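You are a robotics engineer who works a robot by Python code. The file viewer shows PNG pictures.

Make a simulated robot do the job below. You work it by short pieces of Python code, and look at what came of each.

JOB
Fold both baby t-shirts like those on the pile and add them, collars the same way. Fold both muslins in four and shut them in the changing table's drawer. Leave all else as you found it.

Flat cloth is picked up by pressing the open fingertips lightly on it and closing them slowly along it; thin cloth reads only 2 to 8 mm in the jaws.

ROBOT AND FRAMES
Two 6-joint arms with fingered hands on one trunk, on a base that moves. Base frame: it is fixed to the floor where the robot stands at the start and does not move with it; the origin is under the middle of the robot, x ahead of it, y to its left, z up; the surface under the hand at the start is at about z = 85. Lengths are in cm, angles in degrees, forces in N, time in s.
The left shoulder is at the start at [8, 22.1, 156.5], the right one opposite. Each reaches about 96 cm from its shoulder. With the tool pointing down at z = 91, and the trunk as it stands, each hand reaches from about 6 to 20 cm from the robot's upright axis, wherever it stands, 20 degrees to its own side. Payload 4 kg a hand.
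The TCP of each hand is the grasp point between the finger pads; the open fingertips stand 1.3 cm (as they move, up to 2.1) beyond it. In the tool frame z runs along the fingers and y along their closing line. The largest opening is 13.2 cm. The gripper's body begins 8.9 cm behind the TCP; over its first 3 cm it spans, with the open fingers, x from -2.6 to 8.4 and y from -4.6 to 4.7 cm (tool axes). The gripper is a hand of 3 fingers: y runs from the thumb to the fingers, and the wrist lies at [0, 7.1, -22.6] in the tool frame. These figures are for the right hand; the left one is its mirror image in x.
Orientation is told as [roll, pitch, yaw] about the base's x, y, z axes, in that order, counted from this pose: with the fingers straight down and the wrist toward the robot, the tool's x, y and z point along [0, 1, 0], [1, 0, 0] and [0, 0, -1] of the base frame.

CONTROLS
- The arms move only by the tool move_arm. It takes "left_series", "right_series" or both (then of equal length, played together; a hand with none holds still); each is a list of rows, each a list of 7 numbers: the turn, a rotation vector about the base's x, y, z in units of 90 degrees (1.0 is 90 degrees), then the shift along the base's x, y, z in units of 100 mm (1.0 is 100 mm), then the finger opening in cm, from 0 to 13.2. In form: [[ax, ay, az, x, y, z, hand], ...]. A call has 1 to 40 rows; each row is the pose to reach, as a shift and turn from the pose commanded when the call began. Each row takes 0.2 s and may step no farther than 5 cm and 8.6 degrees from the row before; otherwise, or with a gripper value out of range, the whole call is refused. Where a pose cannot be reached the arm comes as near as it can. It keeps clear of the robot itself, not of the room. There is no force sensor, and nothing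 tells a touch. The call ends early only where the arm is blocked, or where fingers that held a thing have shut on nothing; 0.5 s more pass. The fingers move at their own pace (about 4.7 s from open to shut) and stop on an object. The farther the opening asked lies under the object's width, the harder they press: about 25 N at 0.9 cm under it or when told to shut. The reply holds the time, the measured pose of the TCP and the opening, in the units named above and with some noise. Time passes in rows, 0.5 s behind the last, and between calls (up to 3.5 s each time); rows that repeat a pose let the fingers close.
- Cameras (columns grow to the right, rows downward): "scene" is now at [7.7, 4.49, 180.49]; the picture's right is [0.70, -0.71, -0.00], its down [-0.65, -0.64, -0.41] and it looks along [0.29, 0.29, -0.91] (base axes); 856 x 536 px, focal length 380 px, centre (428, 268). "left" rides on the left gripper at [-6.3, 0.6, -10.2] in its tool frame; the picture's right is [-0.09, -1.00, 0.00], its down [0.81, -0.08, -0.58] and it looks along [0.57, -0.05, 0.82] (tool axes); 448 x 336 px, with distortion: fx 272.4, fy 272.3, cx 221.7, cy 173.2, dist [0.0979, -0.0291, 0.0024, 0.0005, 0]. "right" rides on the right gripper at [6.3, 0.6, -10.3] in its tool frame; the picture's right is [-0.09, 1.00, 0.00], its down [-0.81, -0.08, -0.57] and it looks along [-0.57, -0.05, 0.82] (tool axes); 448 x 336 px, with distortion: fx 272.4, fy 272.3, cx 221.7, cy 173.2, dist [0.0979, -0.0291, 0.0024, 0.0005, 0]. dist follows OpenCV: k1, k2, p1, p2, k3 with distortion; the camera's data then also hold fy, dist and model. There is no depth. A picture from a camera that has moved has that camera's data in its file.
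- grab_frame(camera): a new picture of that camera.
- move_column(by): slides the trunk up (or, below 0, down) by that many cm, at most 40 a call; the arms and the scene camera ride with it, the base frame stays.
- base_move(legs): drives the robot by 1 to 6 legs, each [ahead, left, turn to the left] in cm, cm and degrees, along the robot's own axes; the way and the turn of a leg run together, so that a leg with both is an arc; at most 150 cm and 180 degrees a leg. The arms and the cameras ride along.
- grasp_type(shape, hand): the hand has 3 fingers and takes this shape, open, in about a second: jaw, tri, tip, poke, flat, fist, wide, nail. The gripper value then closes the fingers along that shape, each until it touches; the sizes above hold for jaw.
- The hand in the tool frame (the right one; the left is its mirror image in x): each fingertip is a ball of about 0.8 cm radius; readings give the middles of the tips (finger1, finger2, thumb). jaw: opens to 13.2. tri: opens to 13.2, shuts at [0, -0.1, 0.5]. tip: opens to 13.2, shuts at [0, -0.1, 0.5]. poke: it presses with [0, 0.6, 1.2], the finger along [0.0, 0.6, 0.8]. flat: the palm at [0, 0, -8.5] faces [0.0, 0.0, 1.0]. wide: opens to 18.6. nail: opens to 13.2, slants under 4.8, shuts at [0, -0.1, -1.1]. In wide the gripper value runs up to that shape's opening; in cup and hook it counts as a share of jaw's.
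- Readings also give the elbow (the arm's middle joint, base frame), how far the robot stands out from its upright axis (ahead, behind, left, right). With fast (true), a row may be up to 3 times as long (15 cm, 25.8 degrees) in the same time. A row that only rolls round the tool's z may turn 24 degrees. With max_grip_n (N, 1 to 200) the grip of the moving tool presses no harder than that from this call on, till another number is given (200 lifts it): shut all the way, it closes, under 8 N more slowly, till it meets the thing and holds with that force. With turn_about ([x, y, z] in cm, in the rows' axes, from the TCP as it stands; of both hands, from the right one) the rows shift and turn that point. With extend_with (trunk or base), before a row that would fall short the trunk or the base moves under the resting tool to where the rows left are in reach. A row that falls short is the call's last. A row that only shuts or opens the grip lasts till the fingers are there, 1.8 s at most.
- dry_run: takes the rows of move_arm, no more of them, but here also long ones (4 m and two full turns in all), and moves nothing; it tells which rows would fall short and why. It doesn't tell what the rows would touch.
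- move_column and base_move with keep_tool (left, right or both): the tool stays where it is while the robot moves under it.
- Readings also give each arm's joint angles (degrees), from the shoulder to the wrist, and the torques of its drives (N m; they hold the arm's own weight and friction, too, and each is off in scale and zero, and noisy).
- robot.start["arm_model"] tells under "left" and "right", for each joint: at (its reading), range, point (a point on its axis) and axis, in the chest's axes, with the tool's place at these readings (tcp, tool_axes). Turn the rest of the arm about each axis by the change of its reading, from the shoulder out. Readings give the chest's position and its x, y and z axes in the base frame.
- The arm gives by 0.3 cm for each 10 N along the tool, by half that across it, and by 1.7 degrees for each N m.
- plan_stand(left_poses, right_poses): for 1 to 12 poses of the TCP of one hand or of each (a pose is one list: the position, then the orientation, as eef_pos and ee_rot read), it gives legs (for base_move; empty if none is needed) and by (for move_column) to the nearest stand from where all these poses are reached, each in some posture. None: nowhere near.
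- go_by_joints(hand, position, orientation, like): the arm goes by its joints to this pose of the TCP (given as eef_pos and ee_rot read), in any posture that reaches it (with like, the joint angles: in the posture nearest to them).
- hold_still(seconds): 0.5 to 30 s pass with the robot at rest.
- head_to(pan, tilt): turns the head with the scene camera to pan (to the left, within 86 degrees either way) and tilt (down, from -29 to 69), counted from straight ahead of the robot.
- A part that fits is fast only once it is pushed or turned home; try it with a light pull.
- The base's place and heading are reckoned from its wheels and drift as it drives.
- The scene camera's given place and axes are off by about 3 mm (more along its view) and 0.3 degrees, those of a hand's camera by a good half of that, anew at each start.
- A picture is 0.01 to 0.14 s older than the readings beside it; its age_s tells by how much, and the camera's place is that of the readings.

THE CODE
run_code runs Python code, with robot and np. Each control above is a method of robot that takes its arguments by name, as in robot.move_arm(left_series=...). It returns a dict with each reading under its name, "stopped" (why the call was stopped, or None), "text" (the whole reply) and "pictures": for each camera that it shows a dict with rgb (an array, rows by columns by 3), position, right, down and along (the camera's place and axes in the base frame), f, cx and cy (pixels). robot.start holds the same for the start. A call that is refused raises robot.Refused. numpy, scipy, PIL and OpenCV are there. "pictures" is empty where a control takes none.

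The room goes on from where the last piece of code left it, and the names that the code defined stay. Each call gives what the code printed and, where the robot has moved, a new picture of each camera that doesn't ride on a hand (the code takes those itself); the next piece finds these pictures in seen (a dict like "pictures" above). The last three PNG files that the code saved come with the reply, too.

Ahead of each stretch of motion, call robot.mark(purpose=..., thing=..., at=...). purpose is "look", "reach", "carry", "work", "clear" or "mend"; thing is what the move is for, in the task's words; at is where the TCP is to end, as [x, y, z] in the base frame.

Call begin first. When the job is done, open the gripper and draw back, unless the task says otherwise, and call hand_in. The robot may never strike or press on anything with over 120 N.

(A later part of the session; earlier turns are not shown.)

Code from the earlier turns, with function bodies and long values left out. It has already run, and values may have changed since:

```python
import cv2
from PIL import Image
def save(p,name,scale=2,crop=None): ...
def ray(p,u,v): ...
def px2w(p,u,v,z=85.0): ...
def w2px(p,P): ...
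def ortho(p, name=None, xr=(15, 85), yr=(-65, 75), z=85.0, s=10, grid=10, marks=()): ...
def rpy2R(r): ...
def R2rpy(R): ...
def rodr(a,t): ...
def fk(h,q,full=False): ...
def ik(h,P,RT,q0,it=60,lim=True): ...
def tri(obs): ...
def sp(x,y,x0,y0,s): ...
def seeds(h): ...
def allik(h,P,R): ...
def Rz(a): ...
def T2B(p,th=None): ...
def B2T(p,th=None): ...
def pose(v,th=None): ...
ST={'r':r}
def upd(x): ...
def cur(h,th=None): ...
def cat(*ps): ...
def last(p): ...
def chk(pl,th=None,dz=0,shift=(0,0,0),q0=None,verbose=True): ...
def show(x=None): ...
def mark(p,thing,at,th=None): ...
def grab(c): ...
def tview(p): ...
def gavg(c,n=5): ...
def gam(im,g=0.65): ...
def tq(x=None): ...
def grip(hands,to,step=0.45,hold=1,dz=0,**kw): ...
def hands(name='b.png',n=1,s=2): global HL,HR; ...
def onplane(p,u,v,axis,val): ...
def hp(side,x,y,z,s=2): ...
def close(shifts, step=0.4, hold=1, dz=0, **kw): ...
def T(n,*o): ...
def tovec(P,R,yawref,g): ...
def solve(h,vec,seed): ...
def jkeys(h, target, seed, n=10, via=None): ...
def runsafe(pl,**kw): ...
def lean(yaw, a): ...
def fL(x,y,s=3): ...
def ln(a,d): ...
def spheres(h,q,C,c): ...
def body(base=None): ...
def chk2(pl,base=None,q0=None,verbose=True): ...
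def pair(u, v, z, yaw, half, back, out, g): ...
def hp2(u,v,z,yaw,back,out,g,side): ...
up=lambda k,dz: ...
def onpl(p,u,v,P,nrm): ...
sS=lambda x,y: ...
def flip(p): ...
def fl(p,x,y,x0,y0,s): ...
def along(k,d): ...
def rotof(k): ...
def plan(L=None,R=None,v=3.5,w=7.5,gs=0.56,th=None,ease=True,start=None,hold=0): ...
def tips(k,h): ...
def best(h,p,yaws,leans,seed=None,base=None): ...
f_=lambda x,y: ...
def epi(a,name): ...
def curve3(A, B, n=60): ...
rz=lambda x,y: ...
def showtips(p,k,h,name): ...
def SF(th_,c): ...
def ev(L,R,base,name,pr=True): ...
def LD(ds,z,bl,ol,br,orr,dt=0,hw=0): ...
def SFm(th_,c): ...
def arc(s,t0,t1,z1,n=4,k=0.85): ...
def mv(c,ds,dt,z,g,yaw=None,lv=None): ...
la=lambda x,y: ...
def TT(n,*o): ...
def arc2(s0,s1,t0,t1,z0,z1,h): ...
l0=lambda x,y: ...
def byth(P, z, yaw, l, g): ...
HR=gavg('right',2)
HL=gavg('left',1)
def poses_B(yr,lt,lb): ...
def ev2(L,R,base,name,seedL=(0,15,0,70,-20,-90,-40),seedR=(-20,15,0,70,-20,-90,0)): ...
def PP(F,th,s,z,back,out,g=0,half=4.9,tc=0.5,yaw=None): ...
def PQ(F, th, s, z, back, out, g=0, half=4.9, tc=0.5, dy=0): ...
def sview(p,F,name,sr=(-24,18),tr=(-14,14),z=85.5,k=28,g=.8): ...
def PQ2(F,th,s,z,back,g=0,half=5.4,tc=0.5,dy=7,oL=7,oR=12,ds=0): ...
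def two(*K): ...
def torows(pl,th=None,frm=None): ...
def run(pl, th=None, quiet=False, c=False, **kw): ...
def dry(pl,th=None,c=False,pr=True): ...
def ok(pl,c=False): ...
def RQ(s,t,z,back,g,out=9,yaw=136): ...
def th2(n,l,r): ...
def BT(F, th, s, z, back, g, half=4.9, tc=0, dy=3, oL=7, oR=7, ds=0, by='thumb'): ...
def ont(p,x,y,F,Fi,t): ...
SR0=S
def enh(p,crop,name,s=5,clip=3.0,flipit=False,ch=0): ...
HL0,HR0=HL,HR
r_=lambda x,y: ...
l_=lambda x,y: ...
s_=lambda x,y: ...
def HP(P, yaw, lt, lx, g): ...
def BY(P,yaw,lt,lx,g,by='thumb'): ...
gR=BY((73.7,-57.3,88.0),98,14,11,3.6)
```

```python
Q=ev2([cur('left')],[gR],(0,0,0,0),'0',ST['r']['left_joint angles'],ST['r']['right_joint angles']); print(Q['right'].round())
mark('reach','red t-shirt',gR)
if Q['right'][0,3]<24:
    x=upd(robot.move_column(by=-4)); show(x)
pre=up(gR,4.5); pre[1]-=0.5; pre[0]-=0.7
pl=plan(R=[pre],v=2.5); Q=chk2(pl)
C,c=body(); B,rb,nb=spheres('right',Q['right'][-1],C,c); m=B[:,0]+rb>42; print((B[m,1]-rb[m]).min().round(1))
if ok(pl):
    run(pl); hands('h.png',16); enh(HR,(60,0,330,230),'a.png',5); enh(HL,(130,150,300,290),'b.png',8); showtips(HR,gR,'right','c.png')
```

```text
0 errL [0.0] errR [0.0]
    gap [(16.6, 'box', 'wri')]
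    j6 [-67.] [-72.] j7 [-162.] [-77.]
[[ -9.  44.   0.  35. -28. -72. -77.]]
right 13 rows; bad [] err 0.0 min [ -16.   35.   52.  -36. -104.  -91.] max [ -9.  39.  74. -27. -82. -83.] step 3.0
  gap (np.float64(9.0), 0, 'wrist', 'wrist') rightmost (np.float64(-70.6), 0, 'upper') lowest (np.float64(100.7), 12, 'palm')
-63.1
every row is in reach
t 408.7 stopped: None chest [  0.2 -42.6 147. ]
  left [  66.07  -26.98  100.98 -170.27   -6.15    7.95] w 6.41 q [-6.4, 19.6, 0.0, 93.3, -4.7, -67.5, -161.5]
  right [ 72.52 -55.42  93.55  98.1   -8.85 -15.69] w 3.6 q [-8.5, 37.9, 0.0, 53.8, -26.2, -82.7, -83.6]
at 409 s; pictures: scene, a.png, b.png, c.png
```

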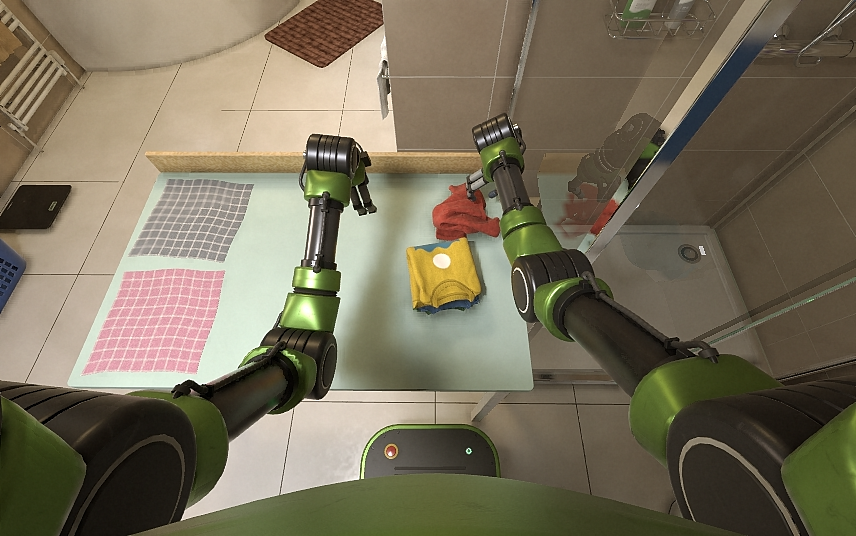

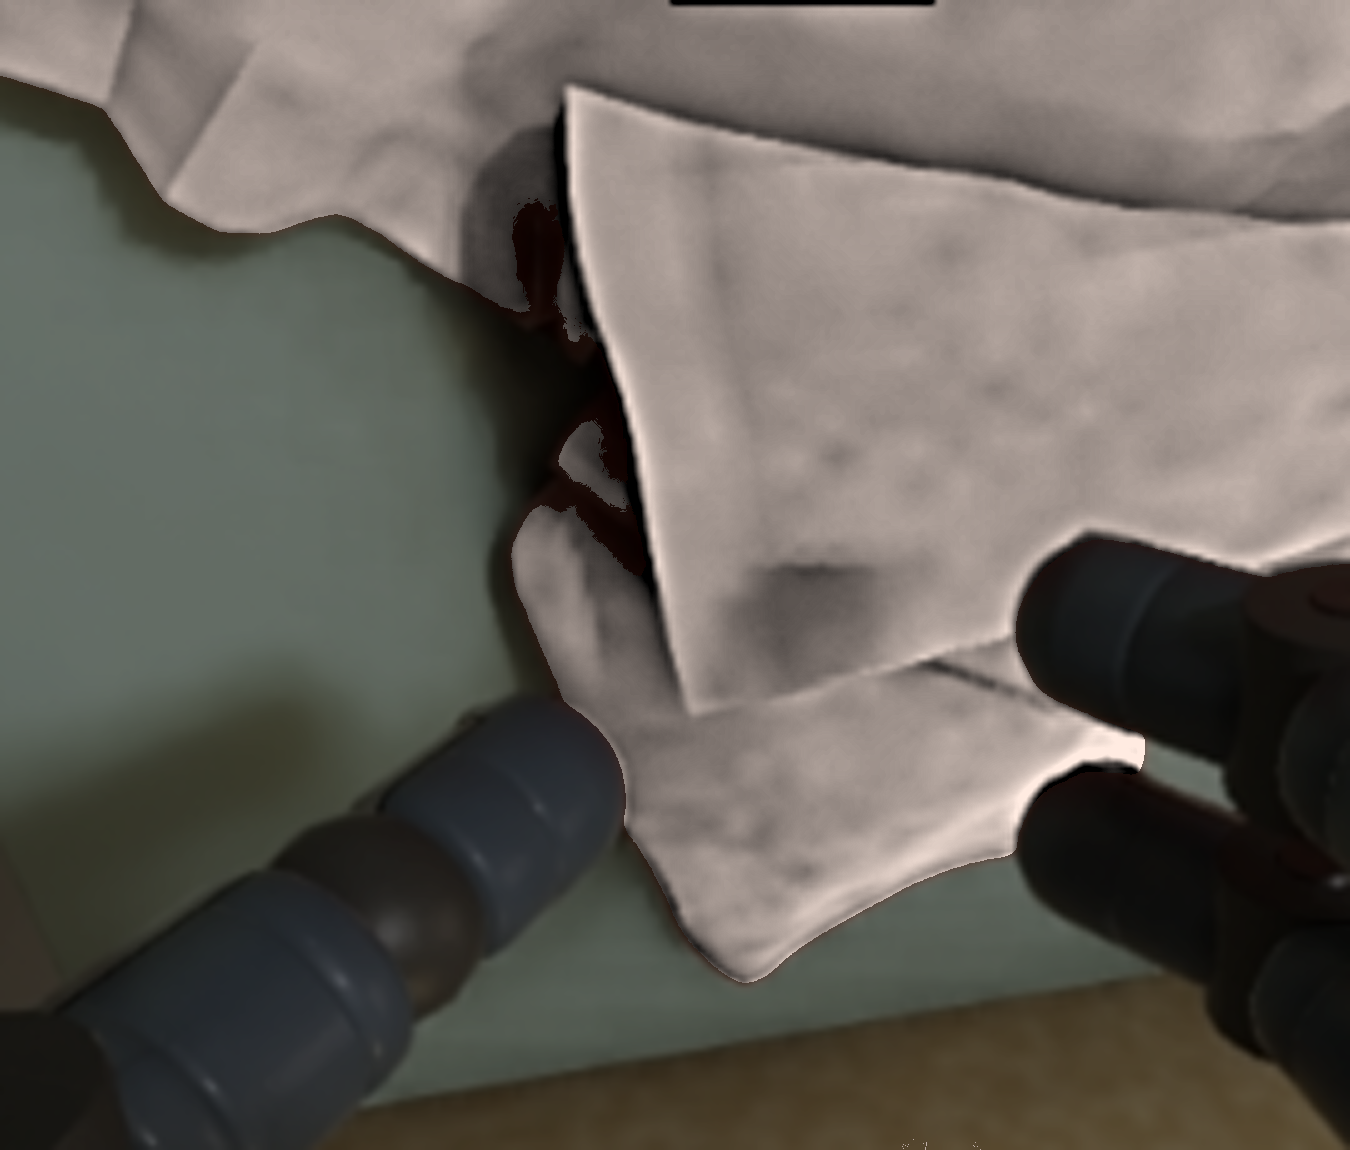

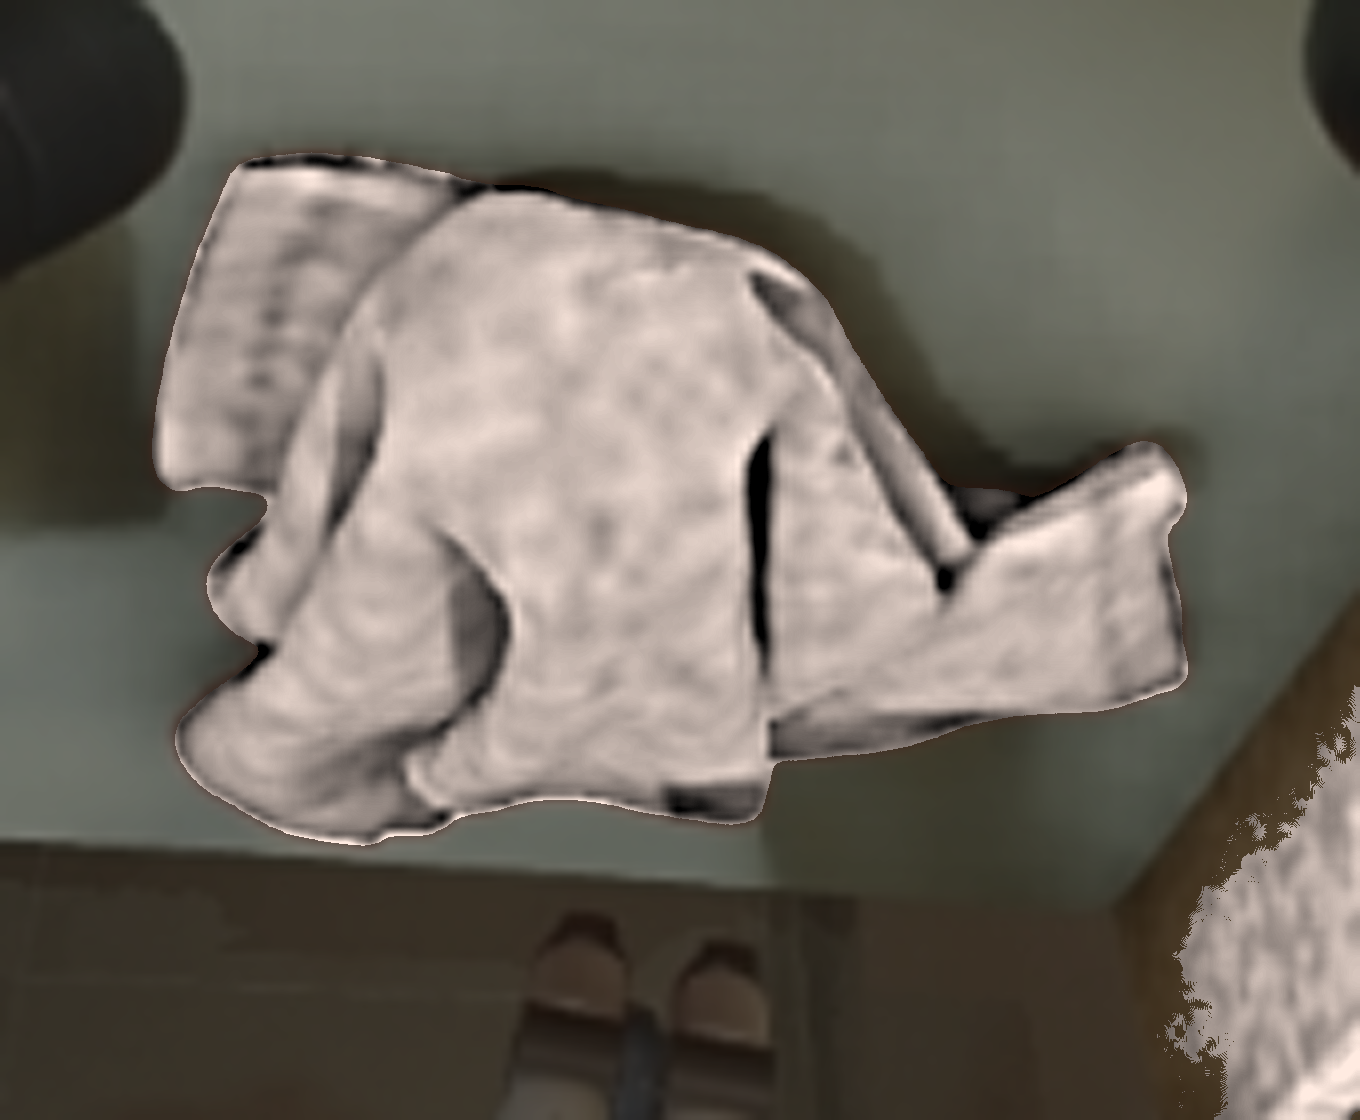

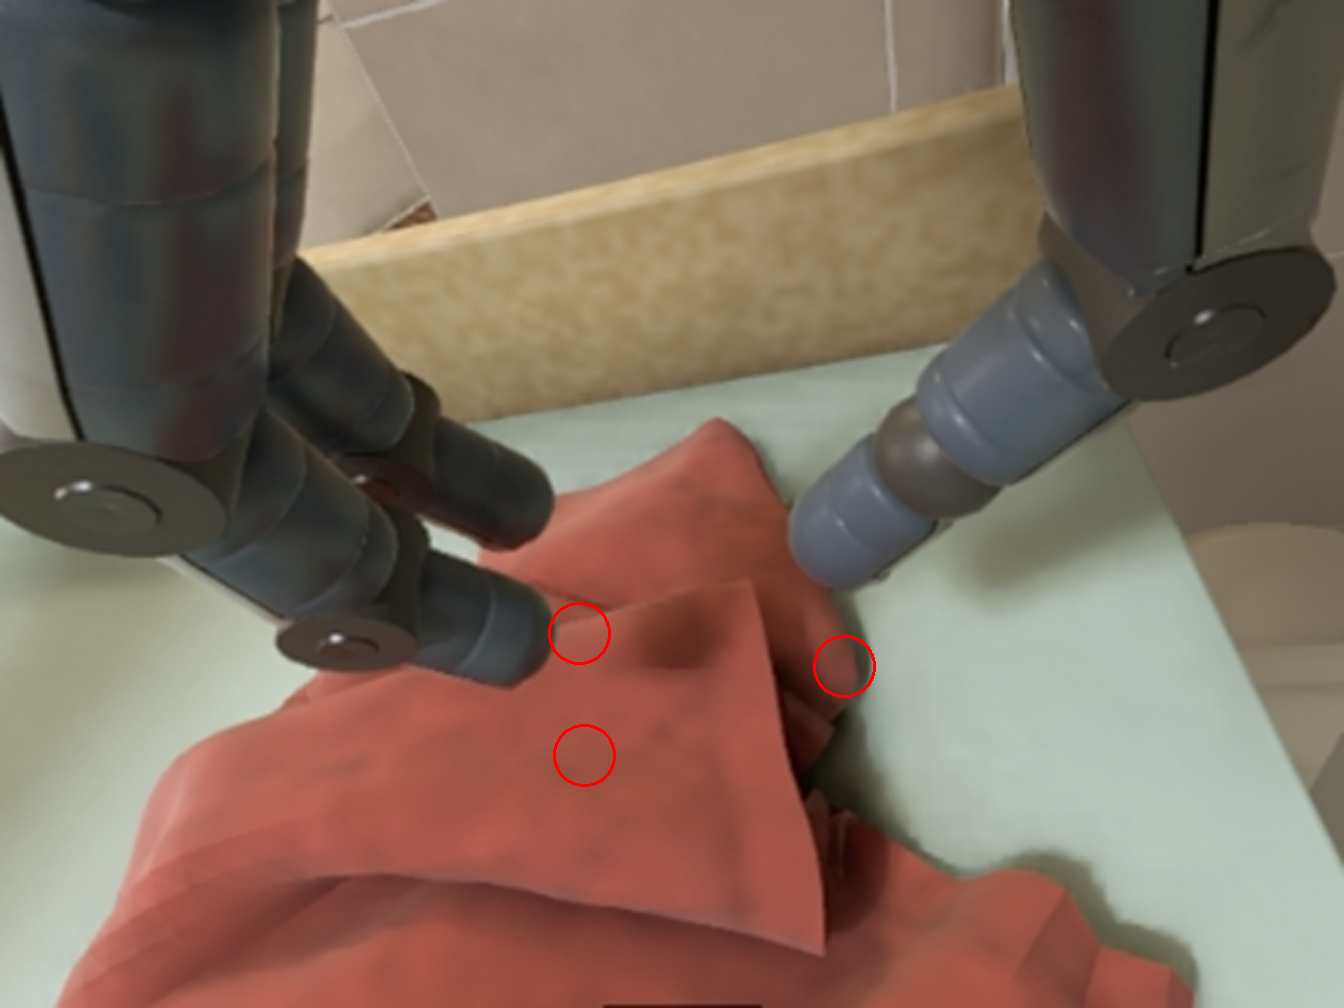

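```python
q_=lambda x,y:(HR,*sp(x,y,60,0,5))
T('A near',r_(433,373),q_(567,85),l_(372,765)); T('A far',r_(520,812),q_(692,714),l_(770,832))
T('under',r_(432,668),q_(520,520)); T('far R',r_(628,1076),q_(748,982))
T('spot',r_(615,630),q_(835,455)); T('bit',r_(180,415),q_(168,193))
curve3([q_(600,325),q_(635,450),q_(660,580)],[r_(433,373),r_(424,440),r_(465,560),r_(490,690),r_(520,812)])
curve3([q_(560,700),q_(640,840)],[r_(432,668),r_(430,720),r_(480,860),r_(560,1000)])
```

```text
A near [ 68.6 -56.5  87.5] [array([0. , 0.1]), array([-0.1, -1.5]), array([0.3, 0.1])]
A far [ 75.3 -55.5  88.8] [array([0.1, 0. ]), array([-0.1, -0.7]), array([0.2, 0.2])]
under [ 74.4 -57.2  85.5] [array([ 0. , -0.4]), array([0. , 0.7])]
far R [ 83.8 -53.8  86.1] [array([-0.3,  0.3]), array([ 0.3, -0.5])]
spot [ 71.9 -54.   88.8] [array([-0. ,  0.3]), array([ 0. , -0.5])]
bit [ 70.  -60.4  86.4] [array([0.3, 0.5]), array([-0.6, -1. ])]
[ 70.8 -56.3  87.9] 0.6 1.8
[ 72.  -56.1  88.3] 0.3 2.4
[ 73.6 -55.9  88.5] 0.5 3.2
[ 77.2 -56.9  85.7] 0.0 1.6
[ 79.4 -55.9  86.6] 0.5 2.5
at 409 s; pictures: none, as the robot has not moved
```

```python
g1=BY((72.8,-52.6,89.3),97,20,8,3.6,'f'); g2=BY((72.8,-53.1,89.1),97,20,8,0,'f'); print(tips(g1,'right'),tips(g2,'right'))
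p1=plan(R=[g1],v=1.6); p2=plan(R=[g2],start=last(p1),gs=0.4,ease=False,hold=1); pl=cat(p1,p2); Q=chk2(pl)
B,rb,nb=spheres('right',Q['right'][len(p1['right'])],C,c); m=B[:,0]+rb>42; print((B[m,1]-rb[m]).min().round(1))
if ok(pl):
    mark('reach','red t-shirt',g2)
    run(pl,max_grip_n=18); hands('h.png',4)
```

```text
[[ 71.6 -52.7  89.1]
 [ 74.  -52.5  89.5]
 [ 73.5 -57.5  87.6]] [[ 71.6 -53.2  88.9]
 [ 74.  -53.   89.3]
 [ 73.  -54.6  88.6]]
right 16 rows; bad [] err 0.0 min [ -8.  39.  28. -26. -81. -83.] max [ -7.  48.  50. -21. -70. -80.] step 7.0
  gap (np.float64(16.8), 0, 'box', 'wrist') rightmost (np.float64(-70.6), 0, 'upper') lowest (np.float64(95.8), 4, 'palm')
-69.7
every row is in reach
t 412.2 stopped: None chest [  0.2 -42.6 147. ]
  left [  66.07  -26.98  100.97 -170.27   -6.15    7.95] w 6.41 q [-6.4, 19.6, 0.0, 93.3, -4.7, -67.5, -161.5]
  right [ 72.89 -53.95  89.26  96.99  -5.76 -20.83] w 0.72 q [-7.6, 44.6, 0.0, 34.7, -21.3, -73.2, -80.5]
at 412 s; pictures: scene, h.png
```

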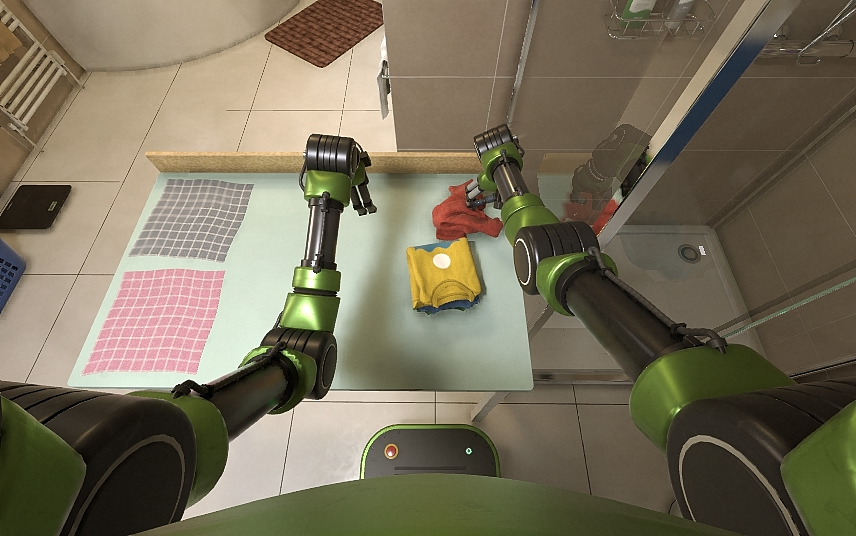

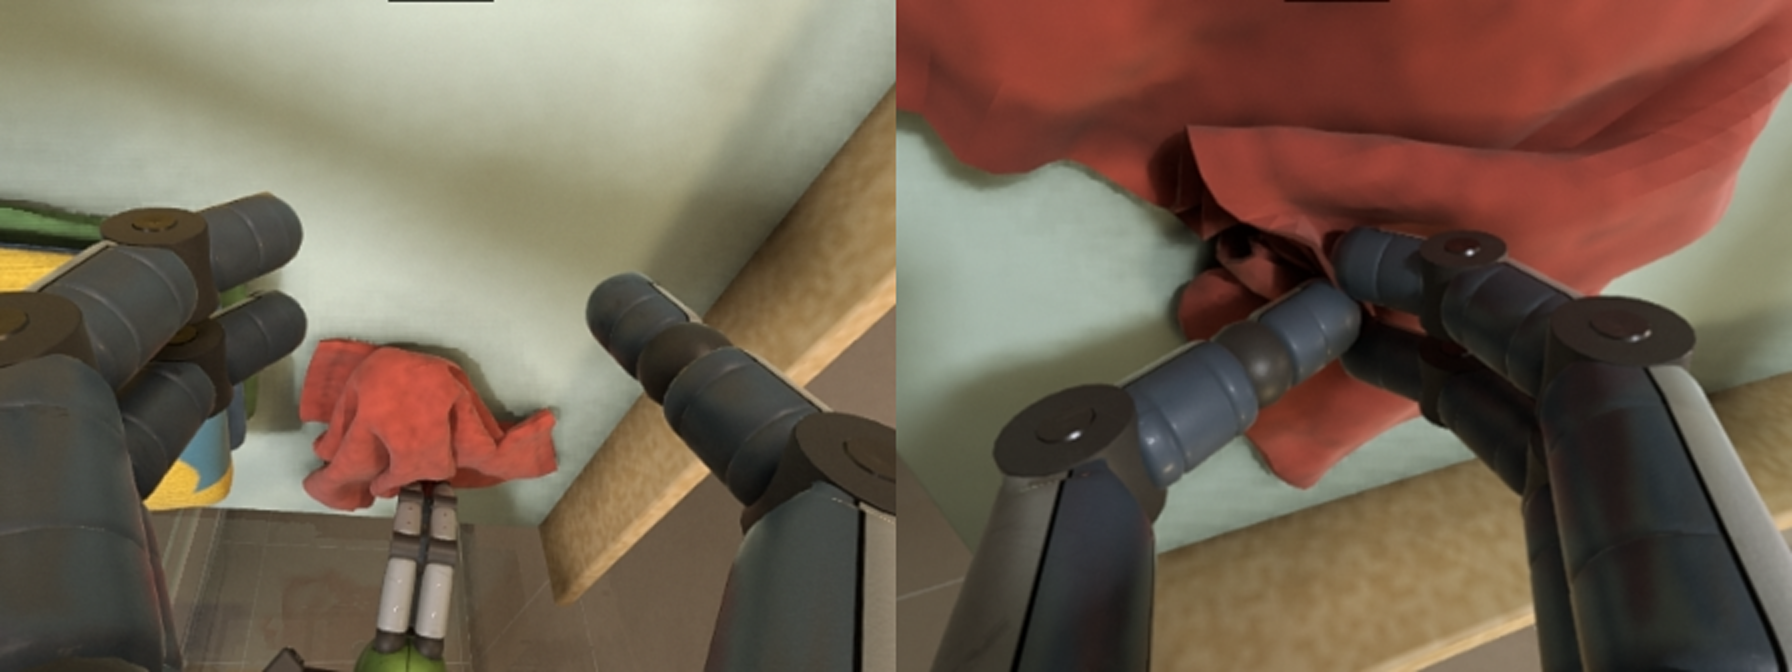

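```python
def wall(pl,Q):
    C,c=body(); o=99
    for q in Q['right']:
        B,rb,nb=spheres('right',q,C,c); m=B[:,0]+rb>42
        if m.any(): o=min(o,(B[m,1]-rb[m]).min())
    print('wall',round(o,1)); return o
pl=plan(R=[[72.8,-52.5,96,97,-9,-14,0],[72.5,-49,108,100,-18,-8,0],[72,-46,119,105,-28,-5,0]],v=2.8); Q=chk2(pl); wall(pl,Q)
if ok(pl):
    mark('work','red t-shirt',pl['right'][-1])
    run(pl); hands('h.png',4); S=gavg('scene',6); save(gam(S['rgb'],.8),'a.png',6,crop=(380,70,560,260))
```

```text
right 13 rows; bad [] err 0.0 min [ -24.   39.   37.  -48. -102.  -91.] max [ -9.  44.  87. -23. -76. -80.] step 8.0
  gap (np.float64(7.3), 8, 'wrist', 'wrist') rightmost (np.float64(-70.6), 0, 'upper') lowest (np.float64(97.6), 0, 'palm')
wall -69.0
every row is in reach
t 415.5 stopped: None chest [  0.2 -42.5 147. ]
  left [  66.09  -26.94  100.97 -170.27   -6.17    8.05] w 6.41 q [-6.4, 19.7, 0.0, 93.3, -4.7, -67.5, -161.5]
  right [ 71.96 -46.03 119.04 104.85 -27.73  -4.98] w 0.68 q [-23.7, 40.0, 0.0, 88.0, -47.7, -102.3, -91.6]
at 418 s; pictures: scene, h.png, a.png
```

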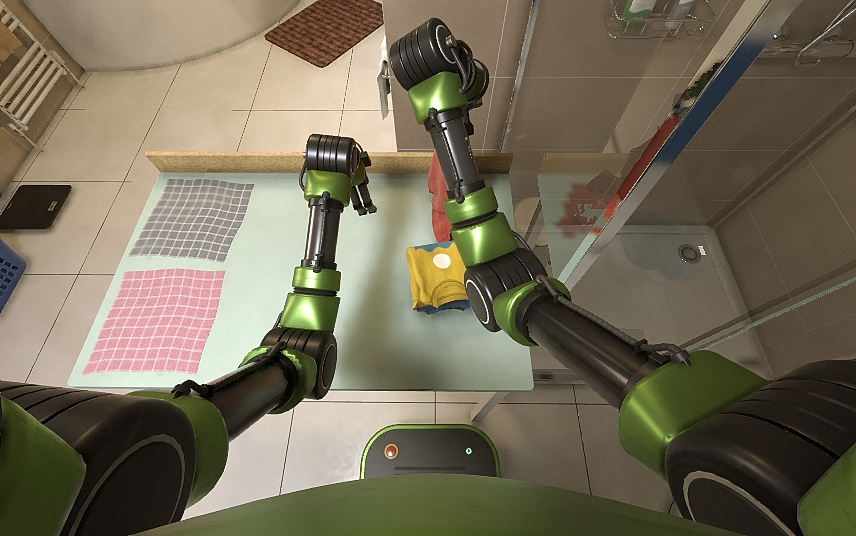

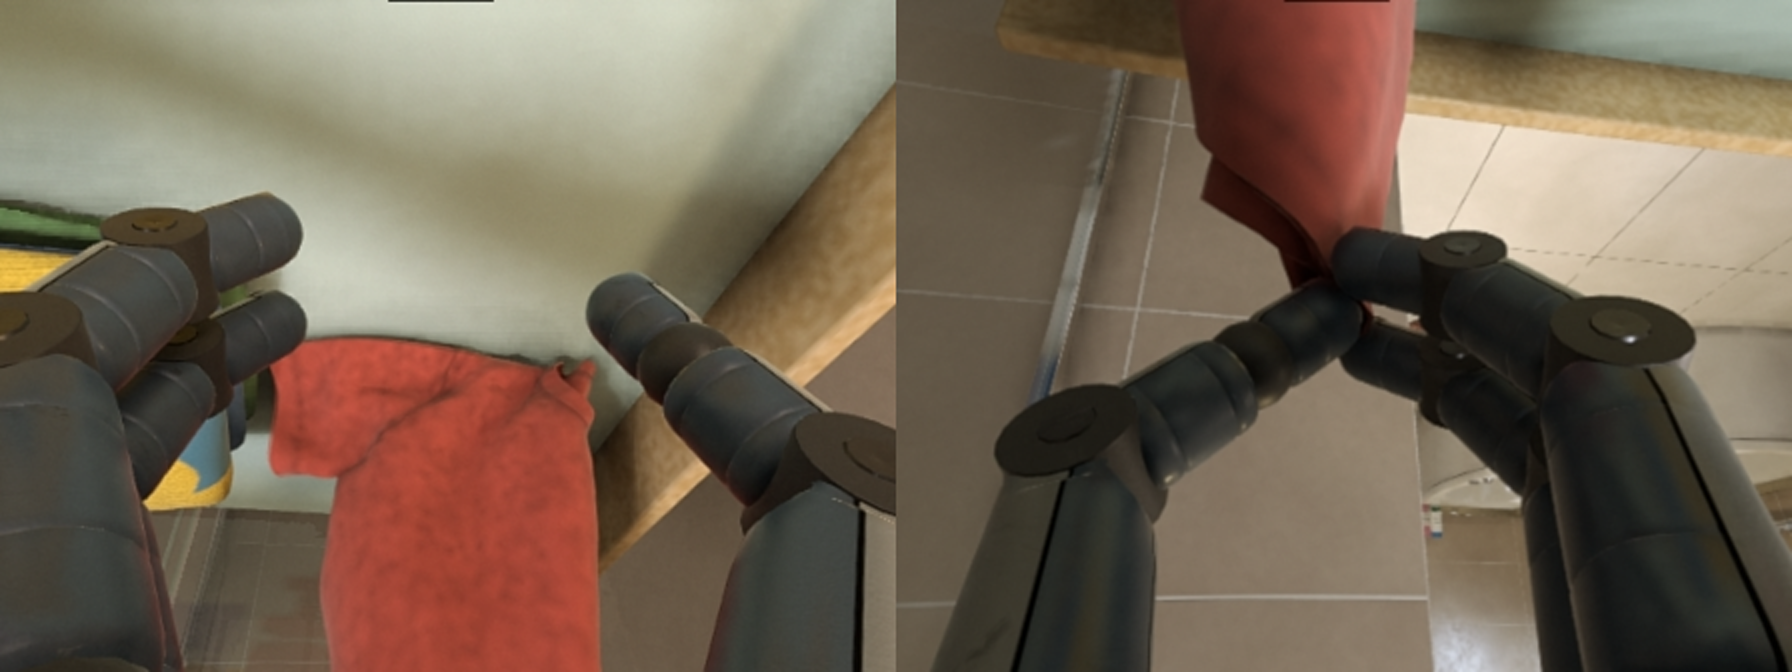

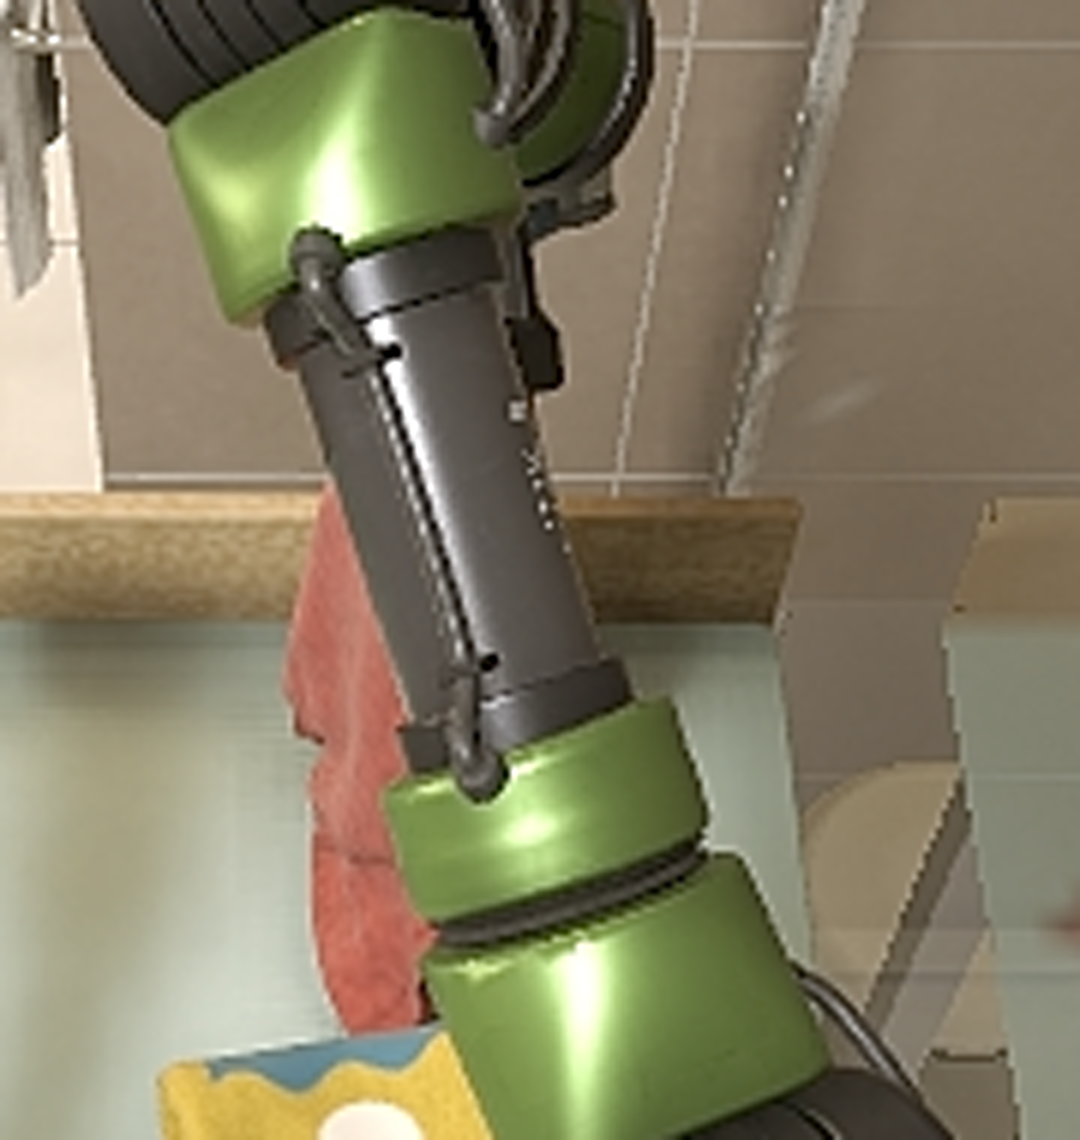

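```python
hands('h.png',24); enh(HL,(125,155,315,336),'a.png',6,flipit=False); save(gam(HR['rgb'],.6),'b.png',6,crop=(130,0,290,190)); S=gavg('scene',16); save(gam(S['rgb'],.6),'c.png',8,crop=(560,100,700,250))
```

```text
at 418 s; pictures: a.png, b.png, c.png
```

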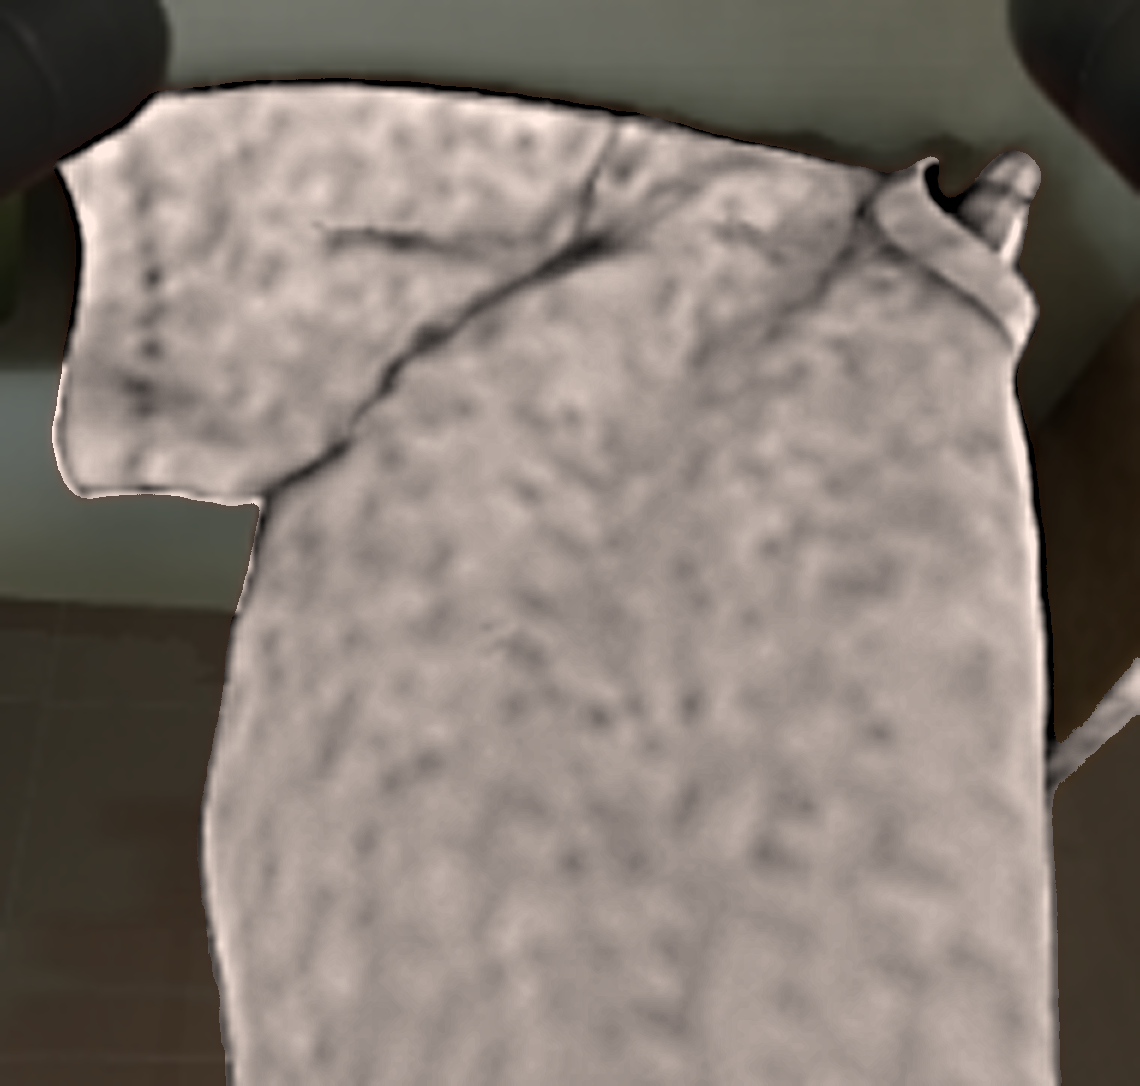

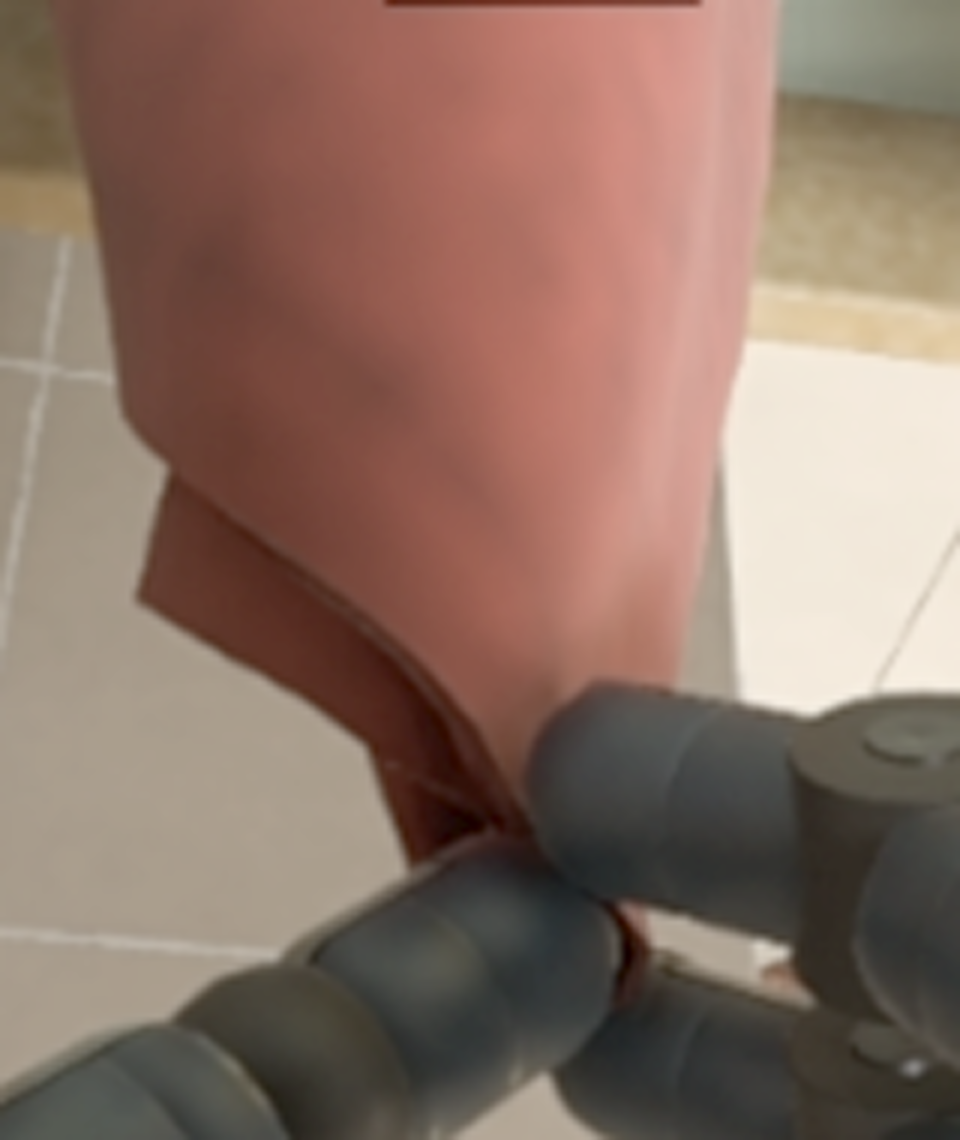

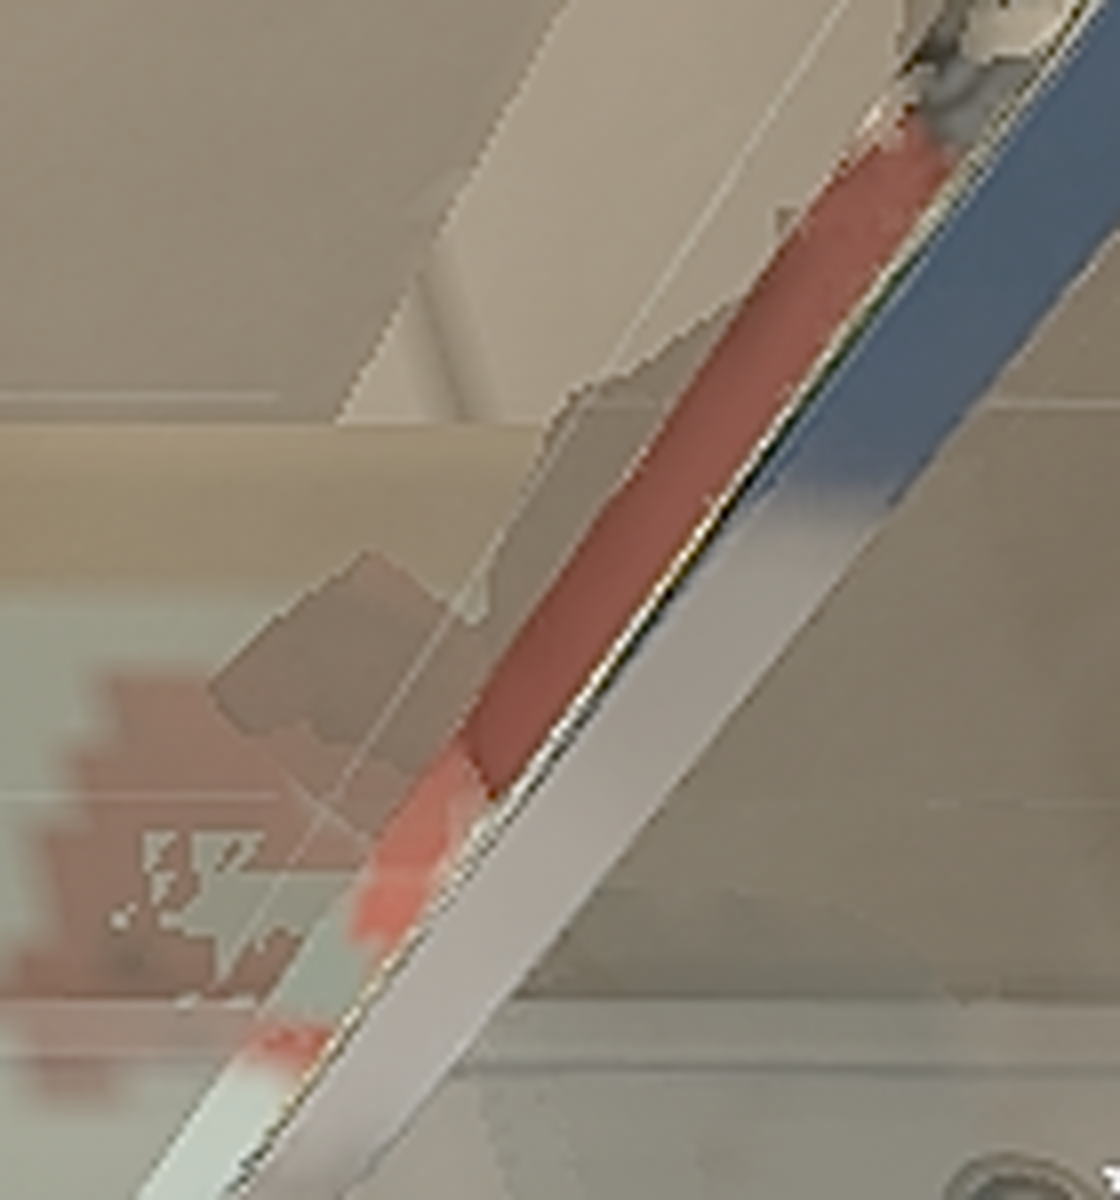

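```python
pl=plan(L=[[63,-22,102,-165,-8,10,6.4],[58,-16,104,-160,-10,14,6.4]],R=[[71.5,-43,126,108,-33,-10,0],[69,-38,129,110,-34,-18,0]],v=2.8); Q=chk2(pl); w_=wall(pl,Q)
if ok(pl) and w_>-68:
    mark('carry','red t-shirt',[69,-17,129])
    run(pl); x=upd(robot.base_move(legs=[[-0.7,21,-1]])); show(x); print(x['robot x, y, heading'])
    hands('h.png',4); S=gavg('scene',8); save(gam(S['rgb'],.8),'a.png',6,crop=(320,40,500,260))
```

```text
left 8 rows; bad [] err 0.0 min [  -5.    9.   93.   -4.  -74. -164.] max [  10.   19.  112.    6.  -67. -161.] step 4.0
right 8 rows; bad [] err 0.0 min [ -29.   41.   88.  -48. -106.  -94.] max [ -24.   44.   97.  -43. -102.  -92.] step 2.0
  gap (np.float64(9.7), 0, 'wrist', 'wrist') rightmost (np.float64(-70.5), 7, 'upper') lowest (np.float64(104.9), 5, 'elbow')
wall -53.2
every row is in reach
t 420.9 stopped: None chest [  0.1 -42.4 147. ]
  left [  57.96  -15.95  103.96 -159.62   -9.82   13.92] w 6.41 q [9.3, 8.6, 0.0, 113.0, 5.0, -74.8, -163.0]
  right [ 68.99 -38.   129.02 110.13 -34.18 -18.04] w 0.4 q [-29.3, 43.8, 0.0, 98.7, -42.9, -106.3, -92.0]
t 423.2 stopped: None chest [ -0.6 -21.2 147. ]
  left [  57.63    4.21  103.98 -160.63   -9.61   14.18] w 6.41 q [9.3, 8.6, 0.0, 113.0, 4.9, -74.9, -162.9]
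  right [ 68.26 -17.9  129.01 109.16 -34.52 -17.36] w 0.36 q [-29.3, 43.8, 0.0, 98.7, -43.0, -106.3, -92.0]
[6.43, -20.44, 20.6]
at 426 s; pictures: scene, h.png, a.png
```

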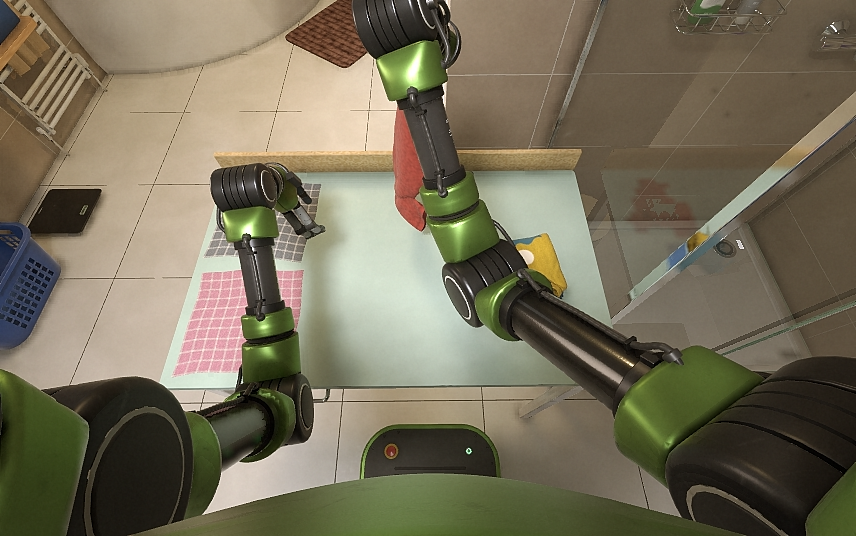

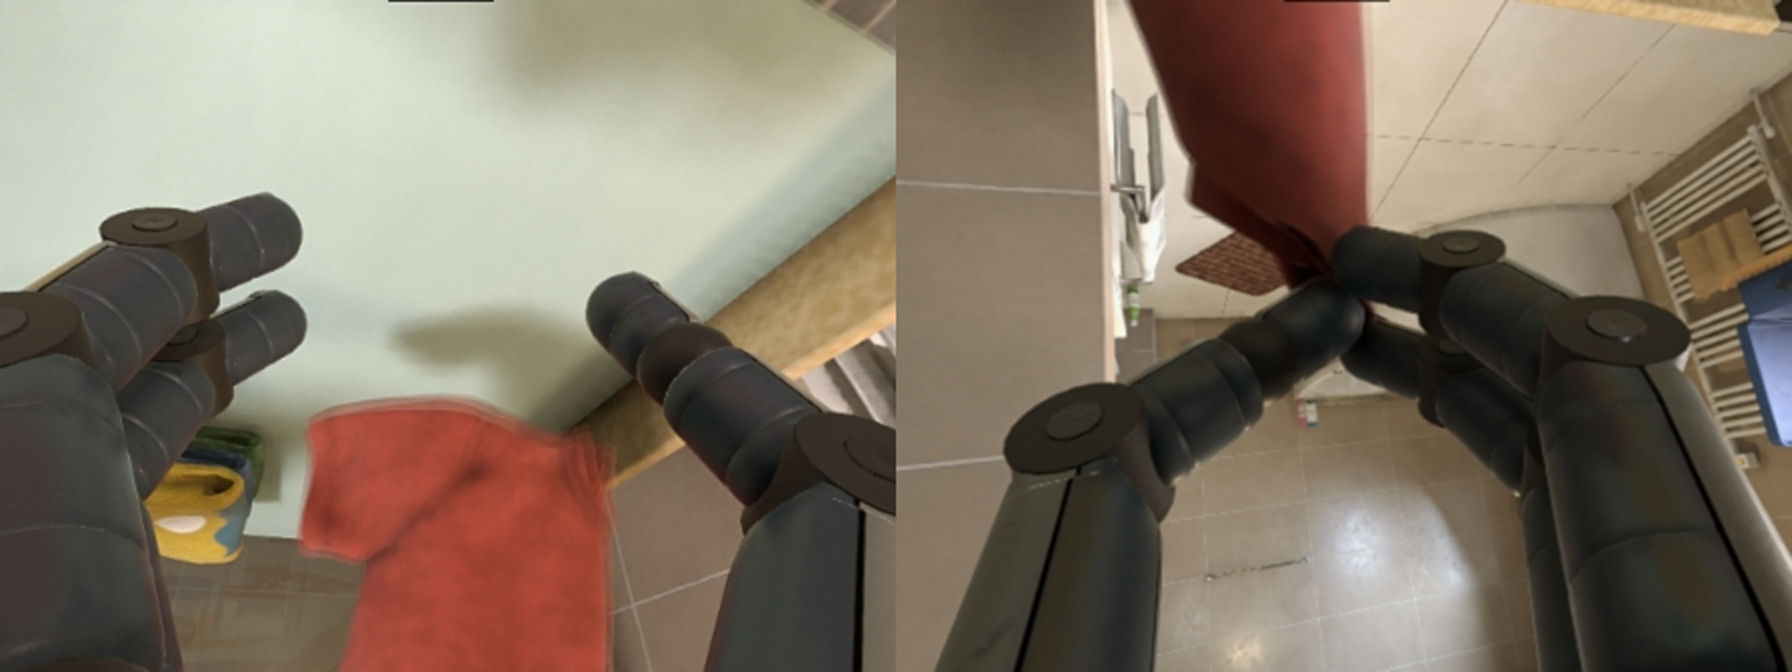

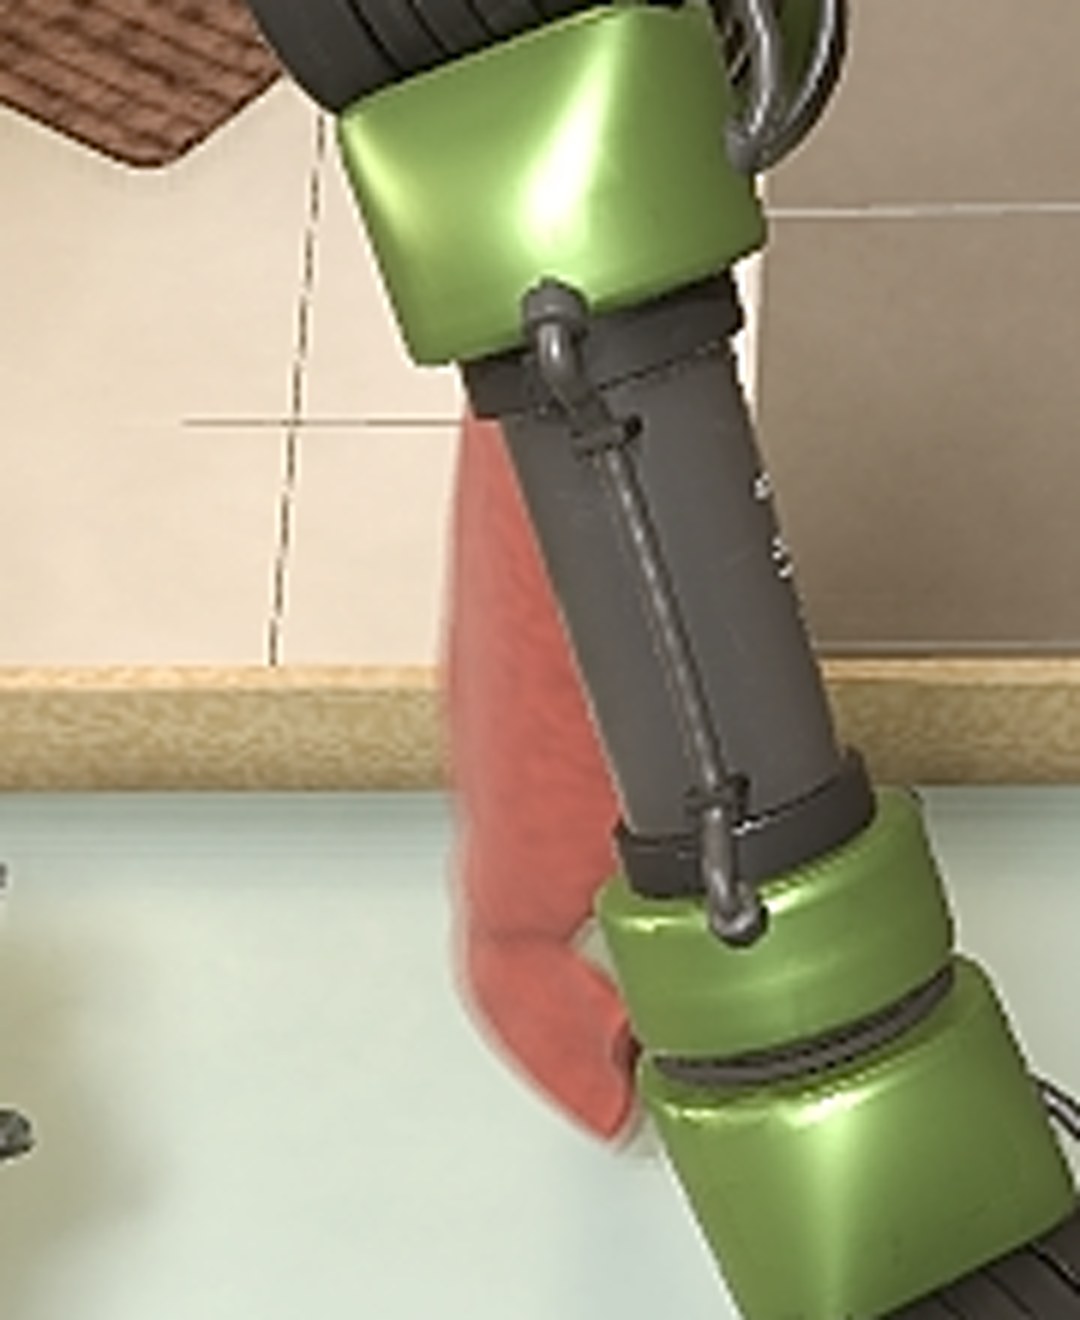

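```python
pl=plan(L=[[55,12,110,-170,-5,42,9]],R=[[54,-15,128,135,-15,-42,0]],v=2.2,w=4); Q=chk2(pl); w_=wall(pl,Q)
if ok(pl) and w_>-68:
    mark('look','red t-shirt',[54,-15,128])
    run(pl); robot.hold_still(seconds=1.5)
    hands('h.png',4); S=gavg('scene',6); save(gam(S['rgb'],.8),'a.png',6,crop=(300,80,480,300))
```

```text
left 10 rows; bad [6, 7, 8, 9] err 0.6 min [  11.    9.  103.    8.  -90. -172.] max [  33.   18.  112.   46.  -75. -164.] step 5.0
right 10 rows; bad [] err 0.0 min [ -29.   31.   99.  -41. -113. -103.] max [ -26.   43.  124.  -11. -106.  -93.] step 4.0
  gap (np.float64(19.0), 0, 'wrist', 'fing') rightmost (np.float64(-49.3), 9, 'upper') lowest (np.float64(105.0), 2, 'elbow')
wall -33.3
every row is in reach
t 432.0 stopped: None chest [ -0.7 -21.4 147. ]
  left [  55.02   11.7   110.2  -169.19   -5.12   42.05] w 9.04 q [32.7, 18.0, 0.0, 104.0, 45.6, -90.0, -172.3]
  right [ 53.98 -15.25 127.99 135.19 -14.85 -42.05] w 0.36 q [-25.9, 30.8, 0.0, 124.7, -10.8, -113.5, -103.0]
at 436 s; pictures: scene, h.png, a.png
```

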